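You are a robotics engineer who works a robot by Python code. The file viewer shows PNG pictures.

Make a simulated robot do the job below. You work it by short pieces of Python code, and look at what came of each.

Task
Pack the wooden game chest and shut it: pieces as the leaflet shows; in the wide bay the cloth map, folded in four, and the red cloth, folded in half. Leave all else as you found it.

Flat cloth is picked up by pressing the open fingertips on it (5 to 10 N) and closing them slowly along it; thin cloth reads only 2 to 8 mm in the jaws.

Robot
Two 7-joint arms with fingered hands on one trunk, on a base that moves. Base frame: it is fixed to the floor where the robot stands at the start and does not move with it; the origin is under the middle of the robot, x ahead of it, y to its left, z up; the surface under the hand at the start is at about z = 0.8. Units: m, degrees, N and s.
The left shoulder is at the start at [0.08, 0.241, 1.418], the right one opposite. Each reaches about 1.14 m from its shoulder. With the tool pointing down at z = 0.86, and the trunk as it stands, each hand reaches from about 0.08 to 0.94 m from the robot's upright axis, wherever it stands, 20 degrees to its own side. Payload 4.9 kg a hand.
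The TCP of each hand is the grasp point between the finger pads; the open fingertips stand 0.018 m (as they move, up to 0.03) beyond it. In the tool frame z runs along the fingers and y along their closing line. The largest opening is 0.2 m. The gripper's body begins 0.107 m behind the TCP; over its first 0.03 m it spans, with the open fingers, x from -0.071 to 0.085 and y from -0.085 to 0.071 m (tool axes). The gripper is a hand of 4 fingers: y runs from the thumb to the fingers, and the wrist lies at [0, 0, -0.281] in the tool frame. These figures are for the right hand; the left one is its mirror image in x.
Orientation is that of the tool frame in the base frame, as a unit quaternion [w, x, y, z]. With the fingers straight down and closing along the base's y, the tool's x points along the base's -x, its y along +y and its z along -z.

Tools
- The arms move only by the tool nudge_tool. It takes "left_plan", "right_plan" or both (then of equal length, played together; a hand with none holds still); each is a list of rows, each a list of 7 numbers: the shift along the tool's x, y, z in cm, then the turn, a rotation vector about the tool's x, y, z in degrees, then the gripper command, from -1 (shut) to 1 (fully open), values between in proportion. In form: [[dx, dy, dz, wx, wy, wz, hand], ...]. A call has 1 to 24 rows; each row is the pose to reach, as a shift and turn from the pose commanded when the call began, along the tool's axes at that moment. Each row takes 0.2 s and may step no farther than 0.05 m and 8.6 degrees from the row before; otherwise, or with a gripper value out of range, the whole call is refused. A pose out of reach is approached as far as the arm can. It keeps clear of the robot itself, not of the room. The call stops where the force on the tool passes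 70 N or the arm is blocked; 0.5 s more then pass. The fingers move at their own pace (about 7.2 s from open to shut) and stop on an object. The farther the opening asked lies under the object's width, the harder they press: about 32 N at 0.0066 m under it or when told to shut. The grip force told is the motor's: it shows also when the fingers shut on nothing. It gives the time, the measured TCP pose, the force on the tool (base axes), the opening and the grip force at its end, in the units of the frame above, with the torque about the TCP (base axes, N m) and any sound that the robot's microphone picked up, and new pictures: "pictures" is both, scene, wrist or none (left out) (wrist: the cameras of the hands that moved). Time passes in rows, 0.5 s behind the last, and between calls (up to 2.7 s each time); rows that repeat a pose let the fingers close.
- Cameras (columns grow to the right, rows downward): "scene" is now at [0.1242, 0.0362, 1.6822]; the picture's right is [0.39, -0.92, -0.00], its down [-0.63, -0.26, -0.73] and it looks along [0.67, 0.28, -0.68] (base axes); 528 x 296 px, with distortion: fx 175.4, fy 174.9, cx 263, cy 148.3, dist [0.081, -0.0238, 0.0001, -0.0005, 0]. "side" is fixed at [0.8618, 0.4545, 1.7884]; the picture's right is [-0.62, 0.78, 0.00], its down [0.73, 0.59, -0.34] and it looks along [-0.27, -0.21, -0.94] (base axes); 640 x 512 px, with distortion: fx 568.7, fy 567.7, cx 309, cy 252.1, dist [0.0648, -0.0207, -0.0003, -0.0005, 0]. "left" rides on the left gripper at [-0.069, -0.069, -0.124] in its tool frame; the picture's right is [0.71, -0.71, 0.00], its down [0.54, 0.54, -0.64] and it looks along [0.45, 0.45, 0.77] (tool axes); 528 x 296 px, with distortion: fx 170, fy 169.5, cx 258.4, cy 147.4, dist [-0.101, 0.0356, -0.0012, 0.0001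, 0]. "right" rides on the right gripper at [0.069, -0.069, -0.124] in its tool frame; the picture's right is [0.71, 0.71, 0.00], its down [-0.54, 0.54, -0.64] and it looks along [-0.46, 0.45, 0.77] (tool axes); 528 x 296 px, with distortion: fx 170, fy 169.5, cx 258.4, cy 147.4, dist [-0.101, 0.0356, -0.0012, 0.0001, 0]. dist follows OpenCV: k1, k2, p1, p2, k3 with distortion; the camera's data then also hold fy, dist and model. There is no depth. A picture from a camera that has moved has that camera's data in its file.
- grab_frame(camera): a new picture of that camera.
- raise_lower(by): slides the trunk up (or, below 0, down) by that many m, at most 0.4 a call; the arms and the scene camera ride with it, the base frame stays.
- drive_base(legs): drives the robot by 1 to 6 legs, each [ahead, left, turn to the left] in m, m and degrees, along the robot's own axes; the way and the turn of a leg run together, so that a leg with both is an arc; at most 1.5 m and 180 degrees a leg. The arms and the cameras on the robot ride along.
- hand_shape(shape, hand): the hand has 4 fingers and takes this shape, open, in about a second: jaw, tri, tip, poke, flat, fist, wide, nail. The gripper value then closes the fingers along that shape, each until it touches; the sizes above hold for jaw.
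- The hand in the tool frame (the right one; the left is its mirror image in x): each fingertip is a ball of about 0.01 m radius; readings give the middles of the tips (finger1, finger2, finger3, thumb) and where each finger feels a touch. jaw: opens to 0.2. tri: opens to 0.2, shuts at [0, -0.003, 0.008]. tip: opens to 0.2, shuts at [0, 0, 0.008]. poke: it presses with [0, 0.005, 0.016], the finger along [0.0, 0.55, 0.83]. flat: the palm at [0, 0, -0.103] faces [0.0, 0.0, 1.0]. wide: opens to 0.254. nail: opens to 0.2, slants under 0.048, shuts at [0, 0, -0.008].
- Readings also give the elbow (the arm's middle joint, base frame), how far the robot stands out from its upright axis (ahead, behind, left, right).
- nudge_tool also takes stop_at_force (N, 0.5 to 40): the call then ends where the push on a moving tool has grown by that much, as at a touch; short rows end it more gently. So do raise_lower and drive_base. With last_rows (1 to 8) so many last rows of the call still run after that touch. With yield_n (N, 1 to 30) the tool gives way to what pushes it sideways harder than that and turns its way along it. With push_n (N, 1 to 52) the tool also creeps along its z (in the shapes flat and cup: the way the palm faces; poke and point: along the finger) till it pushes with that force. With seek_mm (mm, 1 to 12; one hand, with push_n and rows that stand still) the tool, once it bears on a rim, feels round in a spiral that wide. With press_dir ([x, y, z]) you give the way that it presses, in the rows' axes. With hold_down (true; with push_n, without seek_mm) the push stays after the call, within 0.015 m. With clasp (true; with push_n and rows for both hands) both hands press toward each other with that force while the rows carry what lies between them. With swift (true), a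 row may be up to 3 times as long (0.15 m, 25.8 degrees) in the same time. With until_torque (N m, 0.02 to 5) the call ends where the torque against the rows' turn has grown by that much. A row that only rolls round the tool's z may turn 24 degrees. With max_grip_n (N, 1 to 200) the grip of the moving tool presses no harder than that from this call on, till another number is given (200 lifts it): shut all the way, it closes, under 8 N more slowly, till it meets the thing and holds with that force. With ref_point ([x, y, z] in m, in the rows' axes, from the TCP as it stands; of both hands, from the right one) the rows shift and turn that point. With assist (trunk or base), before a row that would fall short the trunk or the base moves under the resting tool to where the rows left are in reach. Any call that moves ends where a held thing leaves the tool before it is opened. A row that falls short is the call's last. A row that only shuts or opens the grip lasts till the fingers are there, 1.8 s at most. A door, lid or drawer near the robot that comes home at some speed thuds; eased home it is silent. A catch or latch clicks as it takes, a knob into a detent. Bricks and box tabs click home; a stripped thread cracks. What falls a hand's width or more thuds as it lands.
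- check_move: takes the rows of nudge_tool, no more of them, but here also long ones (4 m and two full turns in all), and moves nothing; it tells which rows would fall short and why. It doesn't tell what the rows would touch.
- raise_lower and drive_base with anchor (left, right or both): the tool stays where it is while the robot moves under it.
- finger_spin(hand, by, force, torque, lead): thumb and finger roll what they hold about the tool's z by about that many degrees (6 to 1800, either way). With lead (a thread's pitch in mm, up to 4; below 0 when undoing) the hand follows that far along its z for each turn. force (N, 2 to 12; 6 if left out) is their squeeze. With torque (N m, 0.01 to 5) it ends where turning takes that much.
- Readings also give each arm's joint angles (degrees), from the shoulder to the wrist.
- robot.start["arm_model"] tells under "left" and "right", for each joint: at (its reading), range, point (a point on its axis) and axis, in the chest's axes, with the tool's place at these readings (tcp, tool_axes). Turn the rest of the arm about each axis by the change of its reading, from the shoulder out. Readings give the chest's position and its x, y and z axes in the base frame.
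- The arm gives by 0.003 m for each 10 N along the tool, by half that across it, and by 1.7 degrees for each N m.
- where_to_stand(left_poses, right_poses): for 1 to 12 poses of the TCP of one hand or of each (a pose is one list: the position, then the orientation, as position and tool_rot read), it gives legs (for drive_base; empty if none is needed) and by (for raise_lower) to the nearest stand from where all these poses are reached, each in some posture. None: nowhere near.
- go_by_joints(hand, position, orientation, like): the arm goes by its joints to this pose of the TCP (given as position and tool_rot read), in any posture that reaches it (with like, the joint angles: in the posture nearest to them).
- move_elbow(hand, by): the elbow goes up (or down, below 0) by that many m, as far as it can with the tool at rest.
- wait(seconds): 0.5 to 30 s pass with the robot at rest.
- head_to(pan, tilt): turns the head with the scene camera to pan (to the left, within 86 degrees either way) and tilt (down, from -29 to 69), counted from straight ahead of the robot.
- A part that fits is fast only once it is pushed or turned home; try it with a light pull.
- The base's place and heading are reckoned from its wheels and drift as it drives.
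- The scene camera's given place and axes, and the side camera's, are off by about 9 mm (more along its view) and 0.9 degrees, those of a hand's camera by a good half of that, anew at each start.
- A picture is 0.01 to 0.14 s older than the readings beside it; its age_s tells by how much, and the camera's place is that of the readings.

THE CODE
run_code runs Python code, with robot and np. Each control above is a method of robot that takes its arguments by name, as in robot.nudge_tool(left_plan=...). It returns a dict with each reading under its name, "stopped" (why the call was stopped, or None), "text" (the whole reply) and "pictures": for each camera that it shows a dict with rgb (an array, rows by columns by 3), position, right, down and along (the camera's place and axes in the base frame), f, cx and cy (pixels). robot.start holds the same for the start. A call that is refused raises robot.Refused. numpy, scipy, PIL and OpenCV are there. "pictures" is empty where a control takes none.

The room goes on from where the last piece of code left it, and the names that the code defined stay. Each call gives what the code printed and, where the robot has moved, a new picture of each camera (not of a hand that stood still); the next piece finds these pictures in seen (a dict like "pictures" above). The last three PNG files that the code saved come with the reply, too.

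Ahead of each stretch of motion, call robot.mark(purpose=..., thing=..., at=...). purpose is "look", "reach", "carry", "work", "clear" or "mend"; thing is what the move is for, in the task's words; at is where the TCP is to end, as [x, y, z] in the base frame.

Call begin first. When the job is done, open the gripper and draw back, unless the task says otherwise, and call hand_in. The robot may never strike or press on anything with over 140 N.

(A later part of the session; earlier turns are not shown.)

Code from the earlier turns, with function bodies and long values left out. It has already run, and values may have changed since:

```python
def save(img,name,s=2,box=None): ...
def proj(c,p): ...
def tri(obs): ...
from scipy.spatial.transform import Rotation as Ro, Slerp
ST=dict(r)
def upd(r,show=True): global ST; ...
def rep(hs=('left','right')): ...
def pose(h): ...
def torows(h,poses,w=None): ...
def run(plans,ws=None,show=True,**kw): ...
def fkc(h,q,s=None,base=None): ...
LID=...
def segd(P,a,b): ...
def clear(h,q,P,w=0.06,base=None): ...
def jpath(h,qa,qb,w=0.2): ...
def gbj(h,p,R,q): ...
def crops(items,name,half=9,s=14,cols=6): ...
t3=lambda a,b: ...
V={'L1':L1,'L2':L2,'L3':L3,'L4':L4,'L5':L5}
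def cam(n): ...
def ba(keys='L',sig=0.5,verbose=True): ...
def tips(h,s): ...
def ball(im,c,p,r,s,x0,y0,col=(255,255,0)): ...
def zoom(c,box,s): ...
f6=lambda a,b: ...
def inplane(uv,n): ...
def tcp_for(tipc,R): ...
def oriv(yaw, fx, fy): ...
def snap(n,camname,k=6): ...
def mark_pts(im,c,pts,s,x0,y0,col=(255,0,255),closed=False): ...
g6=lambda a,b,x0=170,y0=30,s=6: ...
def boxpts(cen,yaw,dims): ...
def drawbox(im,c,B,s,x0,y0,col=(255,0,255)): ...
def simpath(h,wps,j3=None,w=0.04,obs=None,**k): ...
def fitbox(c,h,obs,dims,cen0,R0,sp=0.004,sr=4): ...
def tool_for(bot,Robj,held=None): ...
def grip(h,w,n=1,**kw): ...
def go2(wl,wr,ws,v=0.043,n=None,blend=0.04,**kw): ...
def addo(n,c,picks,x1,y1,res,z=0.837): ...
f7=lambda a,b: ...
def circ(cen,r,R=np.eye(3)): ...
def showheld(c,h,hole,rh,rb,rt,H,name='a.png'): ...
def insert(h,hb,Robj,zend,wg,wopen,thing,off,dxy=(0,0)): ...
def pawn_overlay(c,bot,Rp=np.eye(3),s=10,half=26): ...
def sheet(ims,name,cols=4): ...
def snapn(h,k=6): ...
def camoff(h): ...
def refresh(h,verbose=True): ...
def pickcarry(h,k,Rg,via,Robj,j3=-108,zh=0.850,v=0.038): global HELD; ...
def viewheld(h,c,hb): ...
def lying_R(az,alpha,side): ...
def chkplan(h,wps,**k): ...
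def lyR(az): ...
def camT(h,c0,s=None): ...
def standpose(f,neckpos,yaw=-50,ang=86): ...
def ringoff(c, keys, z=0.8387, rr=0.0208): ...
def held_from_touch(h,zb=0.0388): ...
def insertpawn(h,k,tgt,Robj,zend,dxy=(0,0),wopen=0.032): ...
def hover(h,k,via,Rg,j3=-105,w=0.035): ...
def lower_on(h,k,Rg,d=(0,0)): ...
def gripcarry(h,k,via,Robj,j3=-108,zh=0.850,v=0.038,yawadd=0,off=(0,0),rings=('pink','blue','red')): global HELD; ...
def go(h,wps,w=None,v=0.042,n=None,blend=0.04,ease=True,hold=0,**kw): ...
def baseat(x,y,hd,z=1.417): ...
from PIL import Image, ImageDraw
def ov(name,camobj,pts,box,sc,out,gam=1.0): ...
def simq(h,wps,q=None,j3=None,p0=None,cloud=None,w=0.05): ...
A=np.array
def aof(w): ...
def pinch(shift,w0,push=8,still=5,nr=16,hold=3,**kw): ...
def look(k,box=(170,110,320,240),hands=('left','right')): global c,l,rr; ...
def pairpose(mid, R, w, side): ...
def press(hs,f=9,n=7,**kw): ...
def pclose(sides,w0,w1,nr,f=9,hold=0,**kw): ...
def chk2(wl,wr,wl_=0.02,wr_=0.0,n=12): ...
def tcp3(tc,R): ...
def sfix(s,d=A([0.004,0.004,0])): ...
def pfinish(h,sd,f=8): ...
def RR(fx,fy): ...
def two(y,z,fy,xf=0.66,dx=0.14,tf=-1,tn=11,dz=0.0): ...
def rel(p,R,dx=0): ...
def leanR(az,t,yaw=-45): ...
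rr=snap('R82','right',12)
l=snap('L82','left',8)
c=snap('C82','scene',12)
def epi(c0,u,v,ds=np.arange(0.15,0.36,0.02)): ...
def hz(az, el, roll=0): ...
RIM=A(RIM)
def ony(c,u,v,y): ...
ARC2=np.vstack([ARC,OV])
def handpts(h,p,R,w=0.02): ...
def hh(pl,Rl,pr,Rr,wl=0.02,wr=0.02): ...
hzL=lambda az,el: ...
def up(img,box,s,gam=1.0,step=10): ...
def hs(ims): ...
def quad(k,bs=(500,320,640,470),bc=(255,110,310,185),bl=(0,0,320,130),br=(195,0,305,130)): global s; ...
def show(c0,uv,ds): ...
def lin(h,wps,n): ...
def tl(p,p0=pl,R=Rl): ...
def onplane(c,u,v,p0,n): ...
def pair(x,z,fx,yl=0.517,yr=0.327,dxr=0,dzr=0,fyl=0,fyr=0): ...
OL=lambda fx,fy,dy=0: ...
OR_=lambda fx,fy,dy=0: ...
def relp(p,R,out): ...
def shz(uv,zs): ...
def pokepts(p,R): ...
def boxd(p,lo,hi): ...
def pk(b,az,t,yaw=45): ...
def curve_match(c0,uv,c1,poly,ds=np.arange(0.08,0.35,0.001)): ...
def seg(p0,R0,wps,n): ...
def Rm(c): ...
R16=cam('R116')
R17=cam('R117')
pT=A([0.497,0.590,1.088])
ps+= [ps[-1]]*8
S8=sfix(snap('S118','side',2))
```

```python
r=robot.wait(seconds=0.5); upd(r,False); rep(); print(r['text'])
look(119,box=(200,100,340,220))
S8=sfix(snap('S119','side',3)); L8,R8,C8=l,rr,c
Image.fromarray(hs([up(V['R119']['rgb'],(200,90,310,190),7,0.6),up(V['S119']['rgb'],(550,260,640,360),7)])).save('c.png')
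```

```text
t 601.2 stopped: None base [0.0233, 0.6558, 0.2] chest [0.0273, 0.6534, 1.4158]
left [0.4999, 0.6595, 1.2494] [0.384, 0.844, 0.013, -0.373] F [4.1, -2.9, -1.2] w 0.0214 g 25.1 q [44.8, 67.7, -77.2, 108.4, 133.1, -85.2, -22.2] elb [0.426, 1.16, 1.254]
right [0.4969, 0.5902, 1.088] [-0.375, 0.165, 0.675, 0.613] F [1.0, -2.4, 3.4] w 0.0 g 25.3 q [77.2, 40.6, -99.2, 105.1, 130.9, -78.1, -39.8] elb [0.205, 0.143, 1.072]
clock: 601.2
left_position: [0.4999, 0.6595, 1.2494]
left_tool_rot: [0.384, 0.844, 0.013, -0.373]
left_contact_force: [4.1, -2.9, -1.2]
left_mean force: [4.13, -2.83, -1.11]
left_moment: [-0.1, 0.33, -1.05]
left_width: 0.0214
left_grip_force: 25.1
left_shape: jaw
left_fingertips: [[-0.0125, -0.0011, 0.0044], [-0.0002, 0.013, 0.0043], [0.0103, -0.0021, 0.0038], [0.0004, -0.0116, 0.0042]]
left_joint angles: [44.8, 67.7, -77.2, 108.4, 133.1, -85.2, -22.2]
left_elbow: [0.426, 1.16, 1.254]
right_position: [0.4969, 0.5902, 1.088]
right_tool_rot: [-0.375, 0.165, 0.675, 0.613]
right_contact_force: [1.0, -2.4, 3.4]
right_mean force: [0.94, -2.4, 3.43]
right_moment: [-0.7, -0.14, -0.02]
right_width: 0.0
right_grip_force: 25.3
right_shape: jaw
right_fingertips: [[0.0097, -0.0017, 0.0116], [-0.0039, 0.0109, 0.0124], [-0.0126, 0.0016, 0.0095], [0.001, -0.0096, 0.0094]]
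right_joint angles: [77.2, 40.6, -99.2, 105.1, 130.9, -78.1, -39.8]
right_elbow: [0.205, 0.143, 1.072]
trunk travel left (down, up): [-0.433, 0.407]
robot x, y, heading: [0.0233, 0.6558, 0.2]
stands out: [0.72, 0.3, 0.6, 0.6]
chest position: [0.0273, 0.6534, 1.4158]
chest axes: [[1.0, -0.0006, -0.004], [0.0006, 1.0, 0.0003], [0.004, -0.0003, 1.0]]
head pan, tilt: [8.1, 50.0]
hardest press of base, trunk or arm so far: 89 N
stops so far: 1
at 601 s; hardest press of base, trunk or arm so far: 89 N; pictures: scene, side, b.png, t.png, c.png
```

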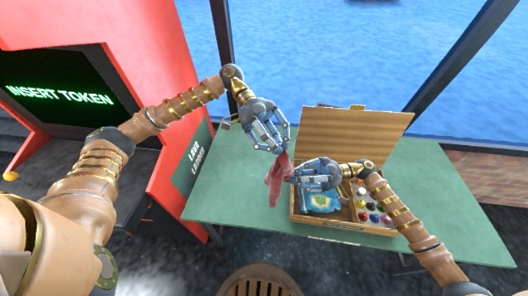

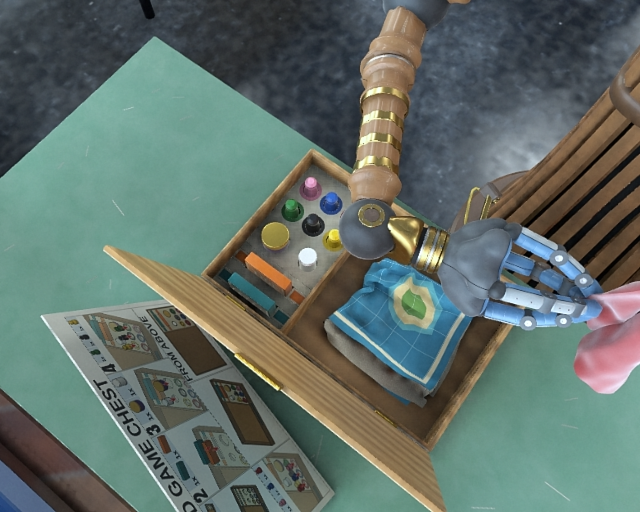

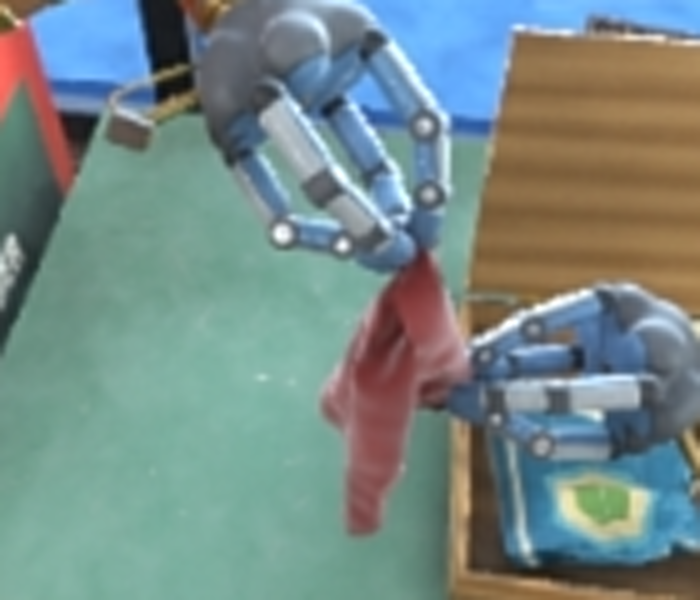

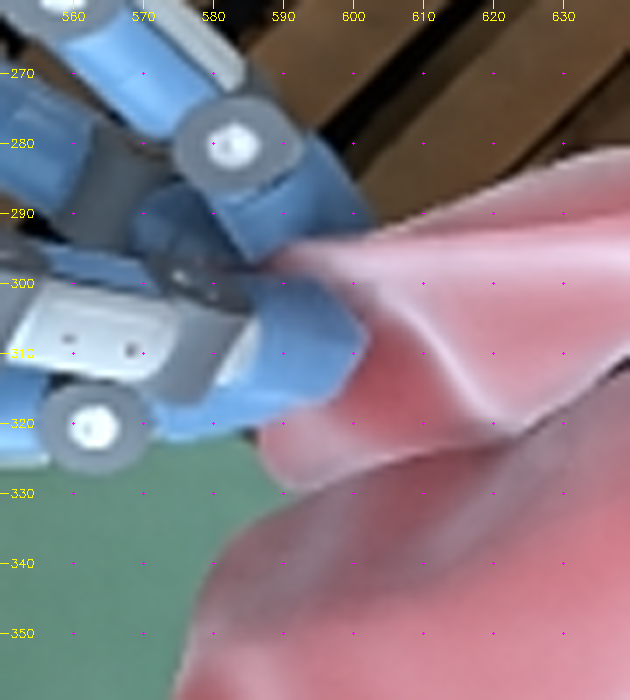

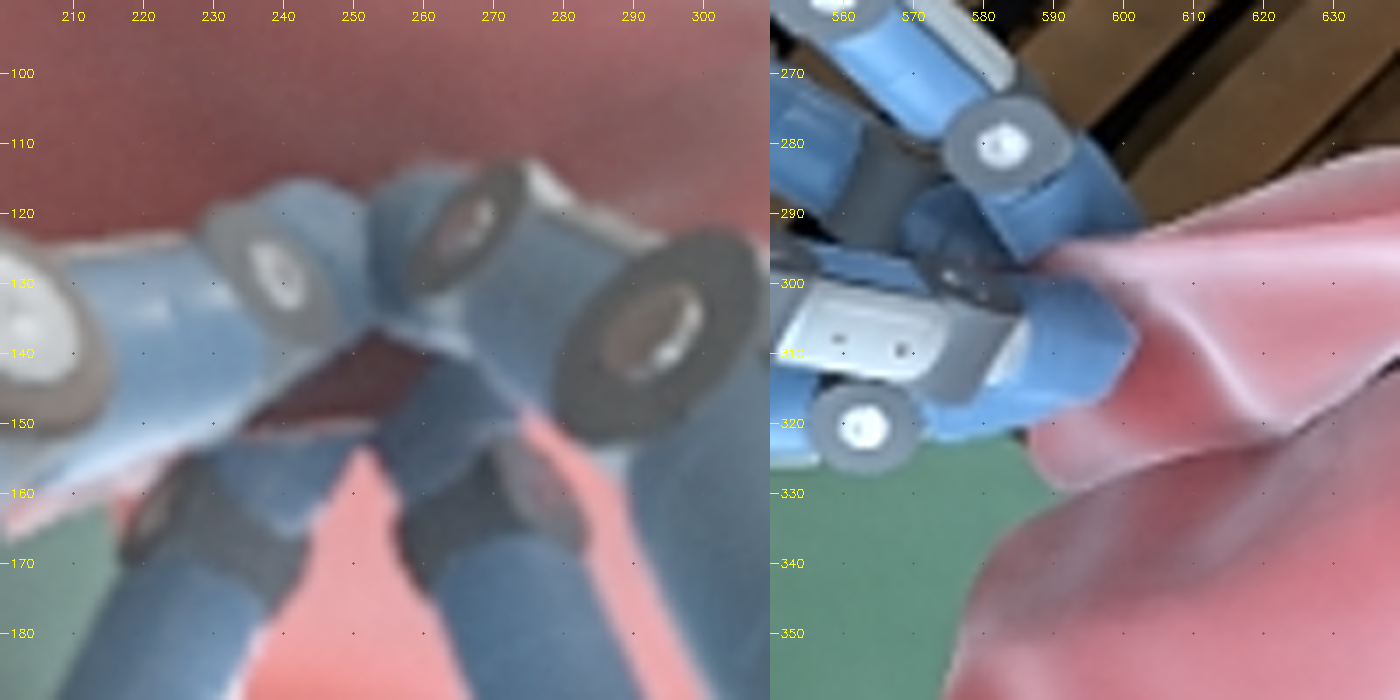

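```python
pT=A([0.497,0.535,1.135])
robot.mark(purpose='work',thing='red cloth',at=pT.tolist())
q=simq('right',[(pT,hz(100,-28))],cloud=np.vstack([ARC2,LID,RIM]))
print(hh(*pose('left'),pT,hz(100,-28)))
r=go('right',[(pT,hz(100,-28))],0.0,n=8)
look(120,box=(200,90,360,220))
S8=sfix(snap('S120','side',2)); L8,R8,C8=l,rr,c
Image.fromarray(hs([up(V['R120']['rgb'],(170,40,370,190),4,0.7),up(V['S120']['rgb'],(480,200,640,400),4)])).save('c.png')
```

```text
[0.497 0.535 1.135] q [ 79.  61. -94. 125. 116. -68. -16.] elb [0.21 0.04 1.2 ] wr [0.53 0.29 1.27] e 0.0 {}
0.10108729012244236
t 603.9 stopped: None base [0.0233, 0.6558, 0.2] chest [0.0272, 0.6528, 1.4159]
right [0.4971, 0.5352, 1.1346] [-0.24, 0.255, 0.816, 0.46] F [1.2, -2.4, 0.7] w 0.0 g 25.0 q [79.1, 61.1, -94.8, 124.3, 116.4, -67.8, -17.2] elb [0.215, 0.038, 1.197]
at 605 s; hardest press of base, trunk or arm so far: 89 N; pictures: scene, right, side, b.png, t.png, c.png
```

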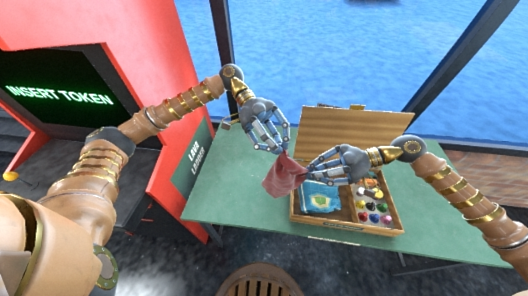

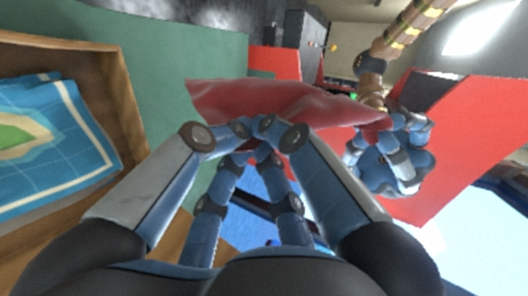

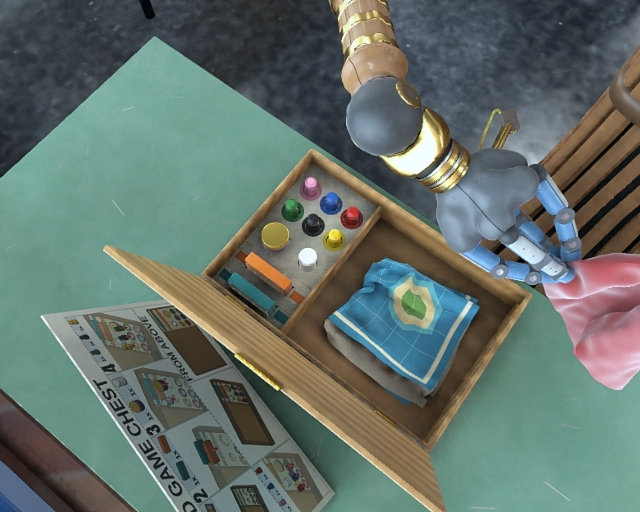

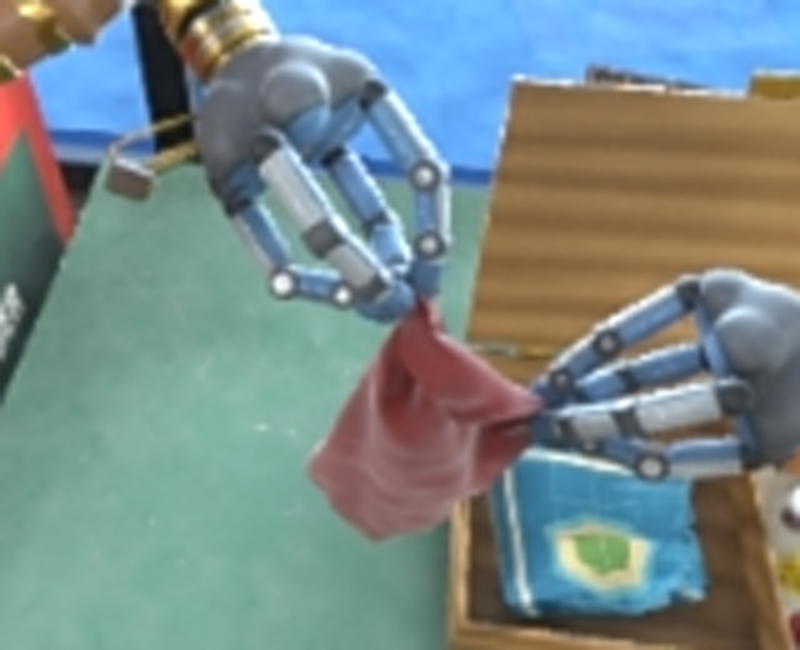

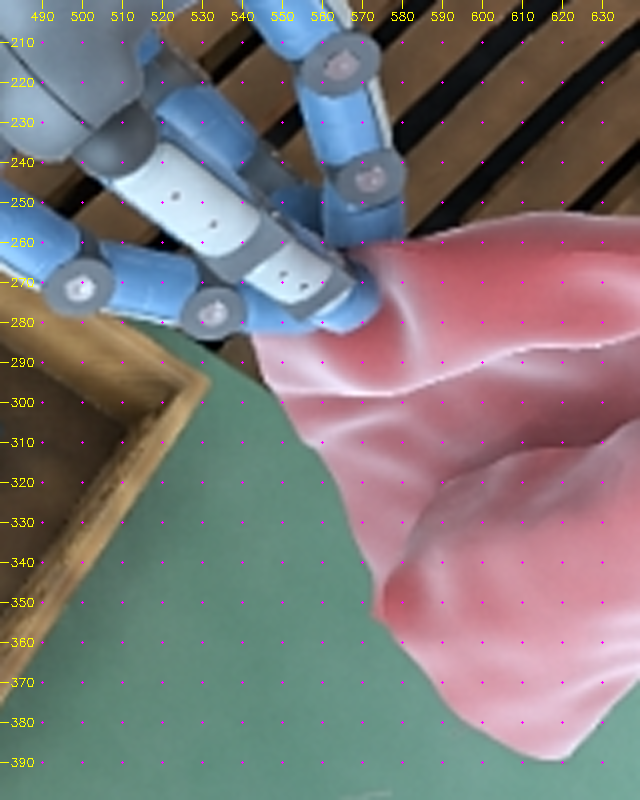

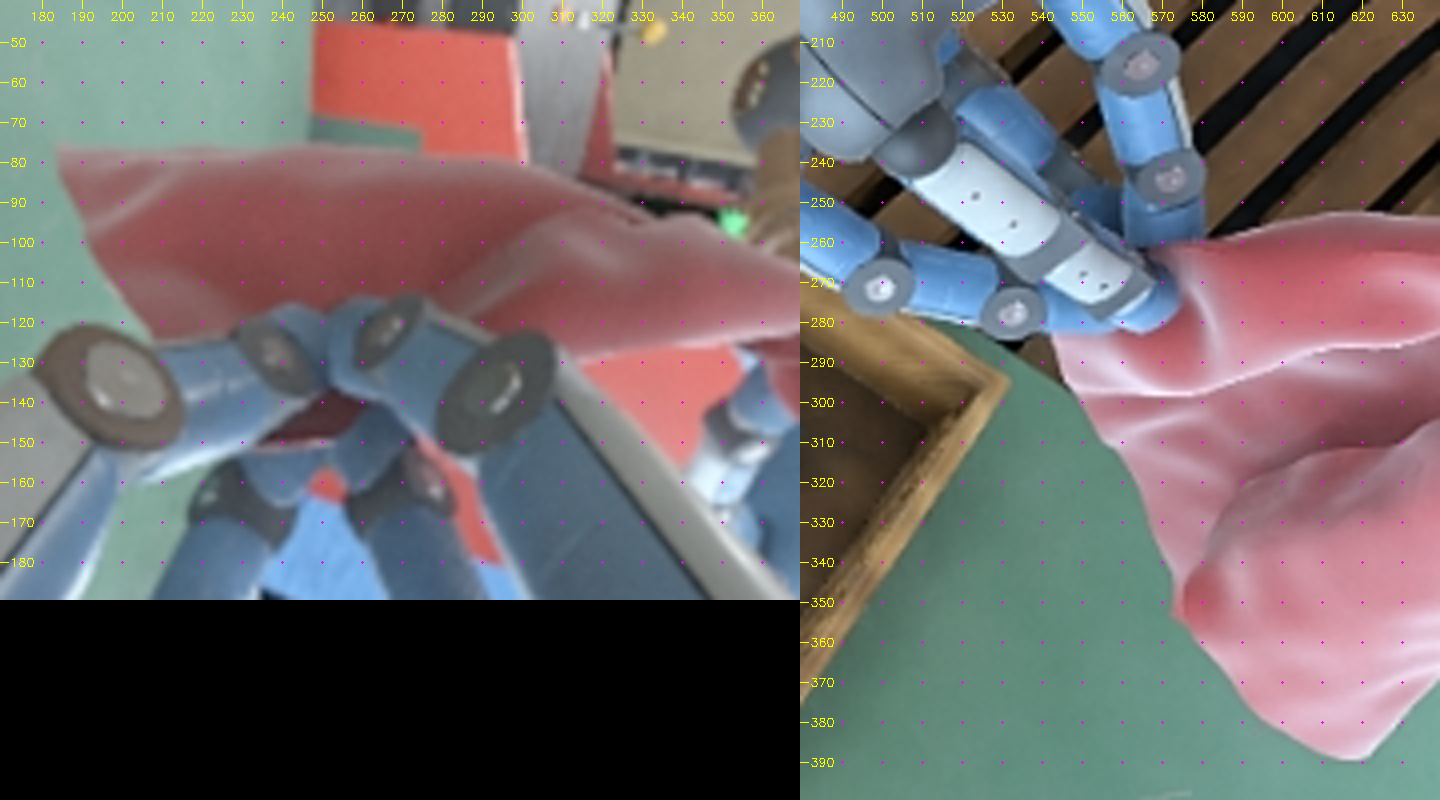

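```python
def ang(R1,R2): return np.degrees(np.linalg.norm(Ro.from_matrix(R1.T@R2).as_rotvec()))
print(ang(hzL(-90,-89.9),oriv(-135,0,0)),ang(hz(90,-89.9),oriv(-45,0,0)))
PLs,PRs=pair(0.54,1.17,0,yl=0.525,yr=0.352)
CL=np.vstack([ARC2,LID,RIM])
wl=[(A([0.52,0.60,1.215]),hzL(-112,-58)),PLs]; wr=[(A([0.52,0.44,1.155]),hz(95,-60)),PRs]
simq('left',wl,cloud=CL); simq('right',wr,cloud=CL)
a=lin('left',wl,16); b=lin('right',wr,16)
print([round(float(np.linalg.norm(x[0]-y[0])),3) for x,y in zip(a,b)])
print([round(float(hh(x[0],x[1],y[0],y[1])),3) for x,y in zip(a,b)])
```

```text
0.09999999999995171 0.0999999999999517
[0.52  0.6   1.215] q [ 39.  87. -83. 119. 108. -70.  12.] elb [0.47 1.14 1.4 ] wr [0.58 0.74 1.45] e 0.0 {'up': 0.03, 'fore': 0.04}
[0.54  0.525 1.17 ] q [ 12. 102. -95. 108. 101. -81.  49.] elb [0.54 0.94 1.51] wr [0.55 0.53 1.45] e 0.0 {}
[0.52  0.44  1.155] q [ 75.  84. -88. 130. 106. -73.   2.] elb [ 0.25 -0.01  1.37] wr [0.53 0.3  1.4 ] e 0.0 {}
[0.54  0.352 1.17 ] q [ 68. 101. -90. 130.  98. -83.  16.] elb [0.3  0.02 1.5 ] wr [0.53 0.36 1.45] e 0.0 {}
[0.168, 0.167, 0.167, 0.167, 0.167, 0.168, 0.169, 0.171, 0.17, 0.169, 0.169, 0.169, 0.17, 0.17, 0.172, 0.173]
[0.102, 0.103, 0.102, 0.098, 0.095, 0.092, 0.09, 0.088, 0.084, 0.08, 0.077, 0.072, 0.068, 0.062, 0.046, 0.029]
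at 605 s; hardest press of base, trunk or arm so far: 89 N; pictures: none, as the robot has not moved
```

```python
PLs,PRs=pair(0.54,1.16,0,yl=0.512,yr=0.338,fyl=-6,fyr=6)
wl=[(A([0.50,0.555,1.205]),hzL(-115,-42)),PLs]; wr=[(A([0.50,0.405,1.13]),hz(96,-50)),PRs]
a=lin('left',wl,8); b=lin('right',wr,8)
simq('left',[(x[0],x[1]) for x in a],cloud=CL); simq('right',[(x[0],x[1]) for x in b],cloud=CL)
a=lin('left',wl,18); b=lin('right',wr,18)
print([round(float(np.linalg.norm(x[0]-y[0])),3) for x,y in zip(a,b)])
print([round(float(hh(x[0],x[1],y[0],y[1])),3) for x,y in zip(a,b)])
print(robot.check_move(left_plan=torows('left',a,0.0),right_plan=torows('right',b,0.0))['text'])
```

```text
[0.5   0.633 1.238] q [ 44.  69. -79. 109. 128. -80. -19.] elb [0.43 1.15 1.26] wr [0.66 0.82 1.37] e 0.0 {}
[0.5   0.607 1.227] q [ 43.  71. -80. 112. 123. -75. -13.] elb [0.44 1.15 1.28] wr [0.64 0.8  1.38] e 0.0 {}
[0.5   0.581 1.216] q [ 41.  73. -82. 115. 117. -69.  -6.] elb [0.45 1.14 1.29] wr [0.62 0.78 1.39] e 0.0 {}
[0.5   0.555 1.205] q [ 39.  76. -84. 118. 111. -64.   3.] elb [0.46 1.13 1.31] wr [0.6  0.75 1.39] e 0.0 {}
[0.51  0.544 1.194] q [ 35.  83. -86. 118. 105. -64.  17.] elb [0.49 1.11 1.37] wr [0.58 0.71 1.41] e 0.0 {'up': 0.059, 'fore': 0.069}
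[0.52  0.534 1.182] q [ 29.  90. -88. 117. 101. -66.  30.] elb [0.51 1.07 1.42] wr [0.56 0.66 1.43] e 0.0 {'up': 0.035, 'fore': 0.045}
[0.53  0.523 1.171] q [ 22.  96. -91. 114.  98. -70.  41.] elb [0.53 1.02 1.46] wr [0.55 0.61 1.44] e 0.0 {'up': 0.065, 'fore': 0.075}
[0.54  0.512 1.16 ] q [ 14. 100. -95. 110.  98. -76.  50.] elb [0.54 0.96 1.49] wr [0.55 0.55 1.44] e 0.0 {}
[0.498 0.503 1.133] q [ 81.  65. -93. 125. 115. -69. -15.] elb [0.21 0.02 1.23] wr [0.53 0.27 1.29] e 0.0 {}
[0.499 0.47  1.132] q [ 82.  69. -93. 126. 114. -71. -14.] elb [0.2  0.   1.25] wr [0.52 0.25 1.31] e 0.0 {}
[0.499 0.438 1.131] q [ 84.  73. -92. 127. 112. -73. -12.] elb [ 0.19 -0.01  1.28] wr [0.52 0.24 1.33] e 0.0 {}
[0.5   0.405 1.13 ] q [ 85.  76. -91. 127. 110. -74. -12.] elb [ 0.18 -0.02  1.31] wr [0.51 0.23 1.35] e 0.0 {}
[0.51  0.388 1.138] q [ 82.  81. -90. 128. 107. -75.  -6.] elb [ 0.2  -0.02  1.35] wr [0.52 0.24 1.38] e 0.0 {}
[0.52  0.372 1.145] q [ 80.  87. -89. 129. 104. -77.  -0.] elb [ 0.22 -0.02  1.39] wr [0.52 0.26 1.41] e 0.0 {}
[0.53  0.355 1.152] q [ 77.  92. -89. 129. 101. -79.   5.] elb [ 0.24 -0.01  1.43] wr [0.53 0.29 1.43] e 0.0 {}
[0.54  0.338 1.16 ] q [ 73.  96. -90. 129.  98. -82.  10.] elb [ 0.27 -0.    1.46] wr [0.53 0.31 1.44] e 0.0 {}
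[0.168, 0.167, 0.167, 0.167, 0.167, 0.167, 0.167, 0.167, 0.168, 0.167, 0.166, 0.166, 0.166, 0.167, 0.168, 0.169, 0.172, 0.174]
[0.102, 0.102, 0.103, 0.103, 0.103, 0.102, 0.101, 0.1, 0.099, 0.093, 0.089, 0.085, 0.082, 0.081, 0.077, 0.074, 0.072, 0.058]
every row is in reach
left fingertips at the last pose, as now bent (base frame): [[0.53, 0.504, 1.156], [0.549, 0.503, 1.156], [0.545, 0.521, 1.156], [0.531, 0.521, 1.155]]
right fingertips at the last pose, as now bent (base frame): [[0.531, 0.345, 1.151], [0.55, 0.344, 1.15], [0.549, 0.331, 1.151], [0.532, 0.331, 1.15]]
at 605 s; hardest press of base, trunk or arm so far: 89 N; pictures: scene, side
```

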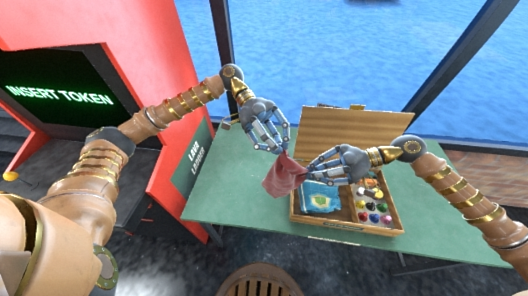

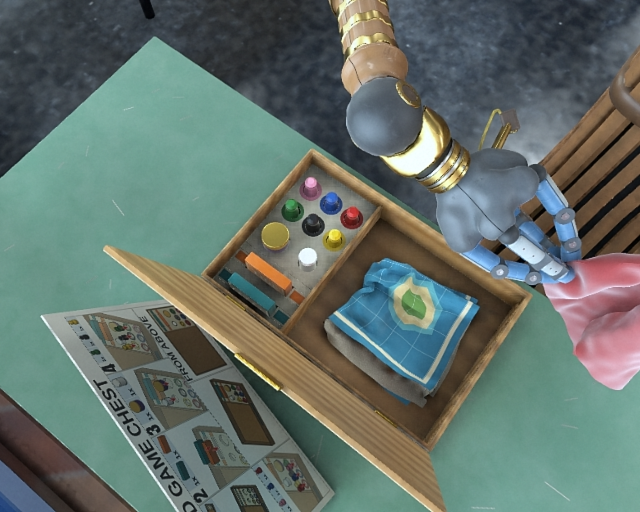

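```python
PLs,PRs=pair(0.52,1.17,0,yl=0.505,yr=0.331,fyl=-6,fyr=6)
wl=[(A([0.47,0.525,1.205]),hzL(-117,-46)),PLs]; wr=[(A([0.475,0.365,1.155]),hz(96,-52)),PRs]
a=lin('left',wl,8)
simq('left',[(x[0],x[1]) for x in a],cloud=CL)
a=lin('left',wl,20); b=lin('right',wr,20)
print([round(float(np.linalg.norm(x[0]-y[0])),3) for x,y in zip(a,b)])
print(min(round(float(hh(x[0],x[1],y[0],y[1])),3) for x,y in zip(a,b)))
```

```text
[0.492 0.626 1.238] q [ 43.  69. -79. 110. 128. -80. -18.] elb [0.44 1.15 1.27] wr [0.65 0.81 1.38] e 0.0 {}
[0.485 0.592 1.227] q [ 41.  72. -81. 114. 122. -73. -10.] elb [0.45 1.14 1.29] wr [0.63 0.78 1.39] e 0.0 {}
[0.477 0.558 1.216] q [ 38.  75. -82. 117. 115. -68.  -2.] elb [0.47 1.13 1.31] wr [0.6  0.74 1.4 ] e 0.0 {}
[0.47  0.525 1.205] q [ 34.  79. -84. 120. 108. -63.   9.] elb [0.49 1.1  1.34] wr [0.57 0.7  1.4 ] e 0.0 {'up': 0.076}
[0.482 0.52  1.196] q [ 30.  86. -86. 120. 103. -64.  22.] elb [0.51 1.08 1.39] wr [0.55 0.67 1.43] e 0.0 {'up': 0.051, 'fore': 0.061}
[0.495 0.515 1.188] q [ 26.  92. -88. 119. 100. -66.  34.] elb [0.52 1.05 1.44] wr [0.54 0.63 1.44] e 0.0 {'up': 0.046, 'fore': 0.056}
[0.508 0.51  1.179] q [ 20.  97. -91. 116.  99. -70.  44.] elb [0.53 1.   1.47] wr [0.53 0.59 1.45] e 0.0 {}
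[0.52  0.505 1.17 ] q [ 13. 102. -94. 111.  99. -76.  52.] elb [0.54 0.95 1.5 ] wr [0.53 0.54 1.45] e 0.0 {}
[0.167, 0.166, 0.165, 0.164, 0.164, 0.164, 0.165, 0.165, 0.166, 0.168, 0.168, 0.168, 0.168, 0.168, 0.169, 0.17, 0.17, 0.171, 0.173, 0.174]
0.058
at 605 s; hardest press of base, trunk or arm so far: 89 N; pictures: none, as the robot has not moved
```

```python
robot.mark(purpose='carry',thing='red cloth',at=PRs[0].tolist())
r=run({'left':a,'right':b},{'left':0.0,'right':0.0})
r=robot.wait(seconds=1.5); upd(r,False)
look(121,box=(220,70,400,240))
S8=sfix(snap('S121','side',2)); L8,R8,C8=l,rr,c
save(V['S121']['rgb'],'c.png',3,(280,130,640,450))
```

```text
t 610.0 stopped: None base [0.0233, 0.6558, 0.2] chest [0.0275, 0.6507, 1.4156]
left [0.52, 0.5052, 1.1687] [0.048, 0.923, 0.381, -0.02] F [0.7, -1.9, 0.7] w 0.0213 g 24.8 q [12.2, 103.5, -95.6, 112.6, 99.3, -73.8, 54.0] elb [0.536, 0.946, 1.516]
right [0.519, 0.3303, 1.1704] [-0.018, 0.383, 0.922, 0.05] F [-0.3, -0.6, 1.0] w 0.0 g 24.9 q [77.0, 96.7, -87.9, 132.1, 99.3, -81.9, 9.8] elb [0.241, -0.0111, 1.469]
at 612 s; hardest press of base, trunk or arm so far: 89 N; pictures: scene, right, left, side, a.png, b.png, c.png
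```

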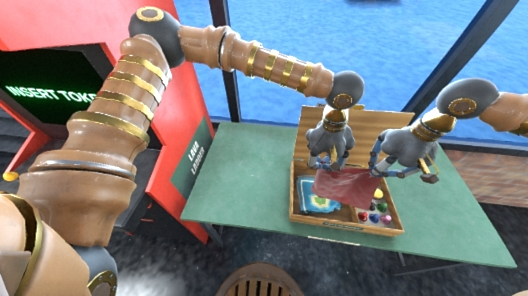

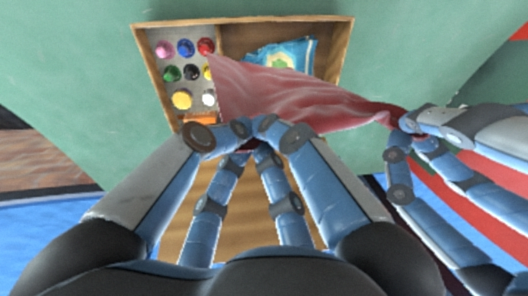

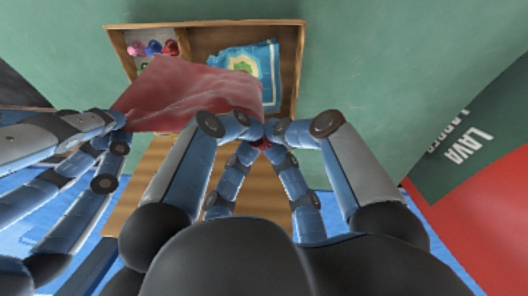

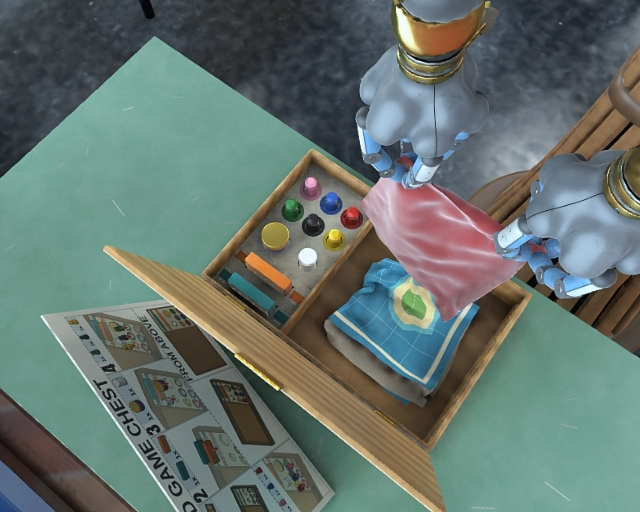

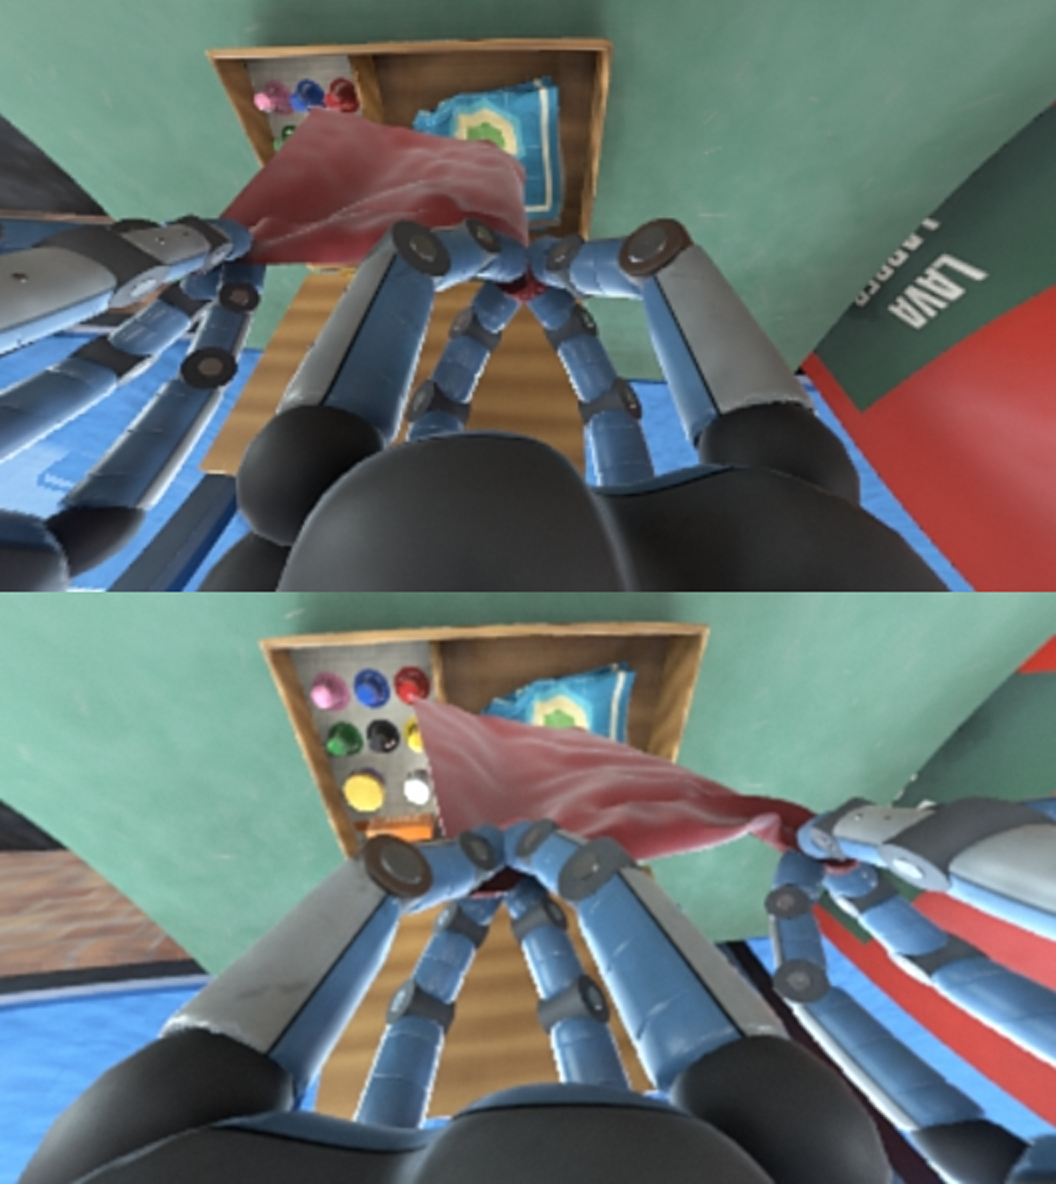

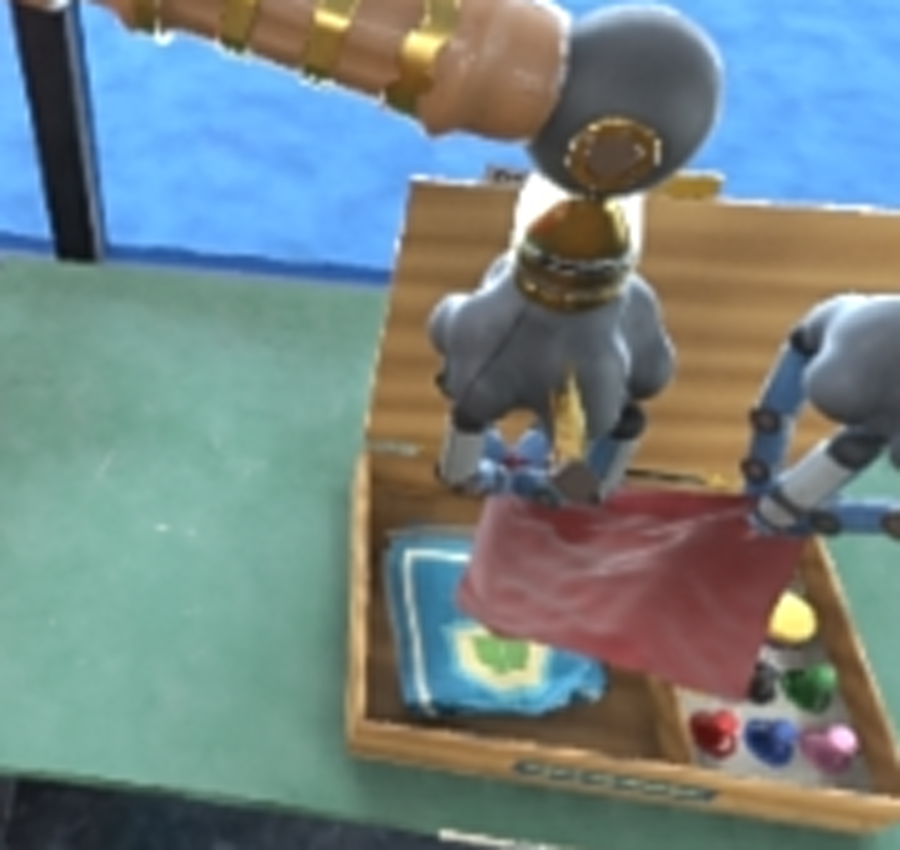

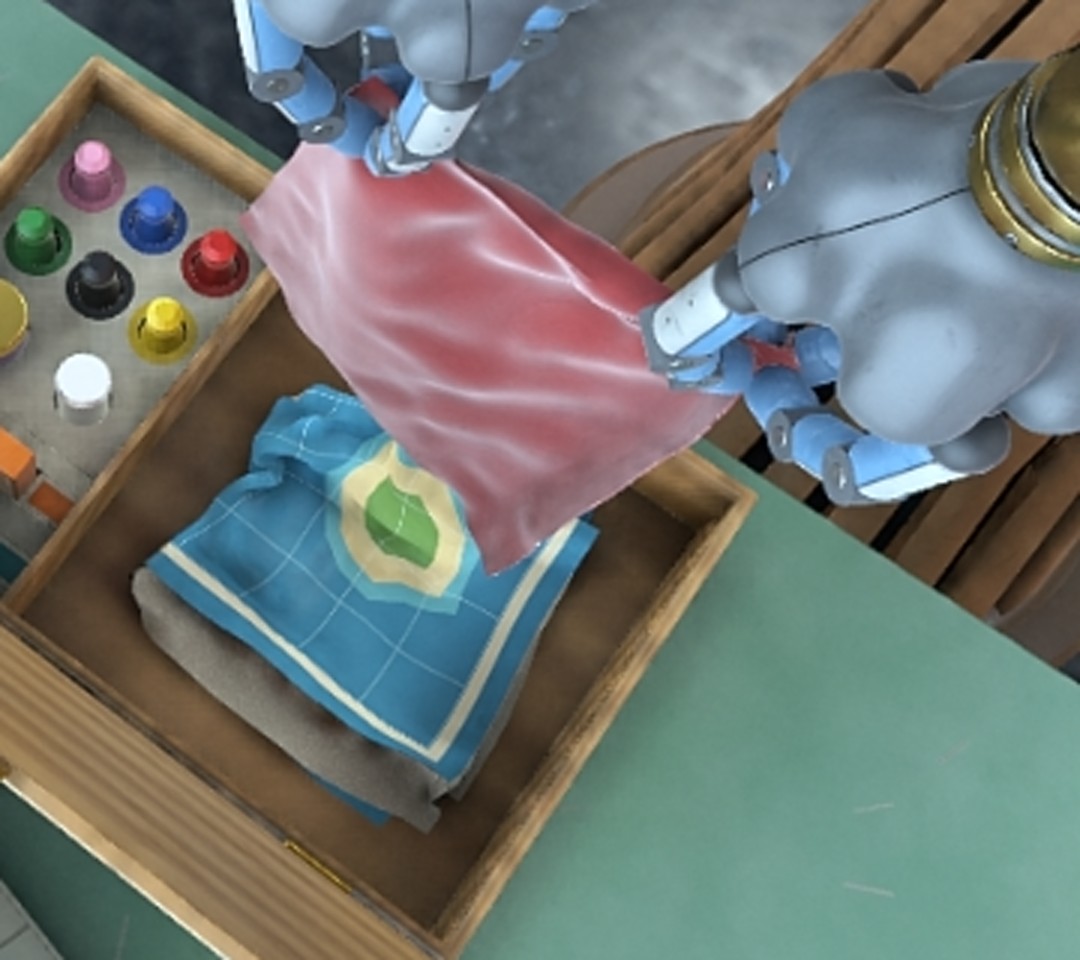

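```python
print('C',tri([(S8,361,202.3),(C8,369,209),(R8,206.5,52.5),(L8,156,55)]))
print('B',tri([(S8,443.3,321.3),(C8,311.8,191)]))
pB=tri([(S8,443.3,321.3),(C8,311.8,191)])[0]
print(proj(L8,pB),proj(R8,pB))
Image.fromarray(np.vstack([up(V['R121']['rgb'],(190,40,450,170),5,0.7),up(V['L121']['rgb'],(80,40,340,170),5,0.7)])).save('c.png')
Image.fromarray(up(V['S121']['rgb'],(350,140,570,330),6,1.0)).save('b.png')
```

```text
C (array([0.48950043, 0.26055304, 0.92979449]), [array([-0.3, -1.1]), array([-1. , -1.1]), array([-1.6, -0.1]), array([ 0.4, -1.5])])
B (array([0.55683577, 0.47999685, 0.88259747]), [array([-1.3, -1.7]), array([-0.7, -0.3])])
[[260.17311331  80.06280327]] [[304.46460297  76.5492419 ]]
at 612 s; hardest press of base, trunk or arm so far: 89 N; pictures: c.png, t.png, b.png
```

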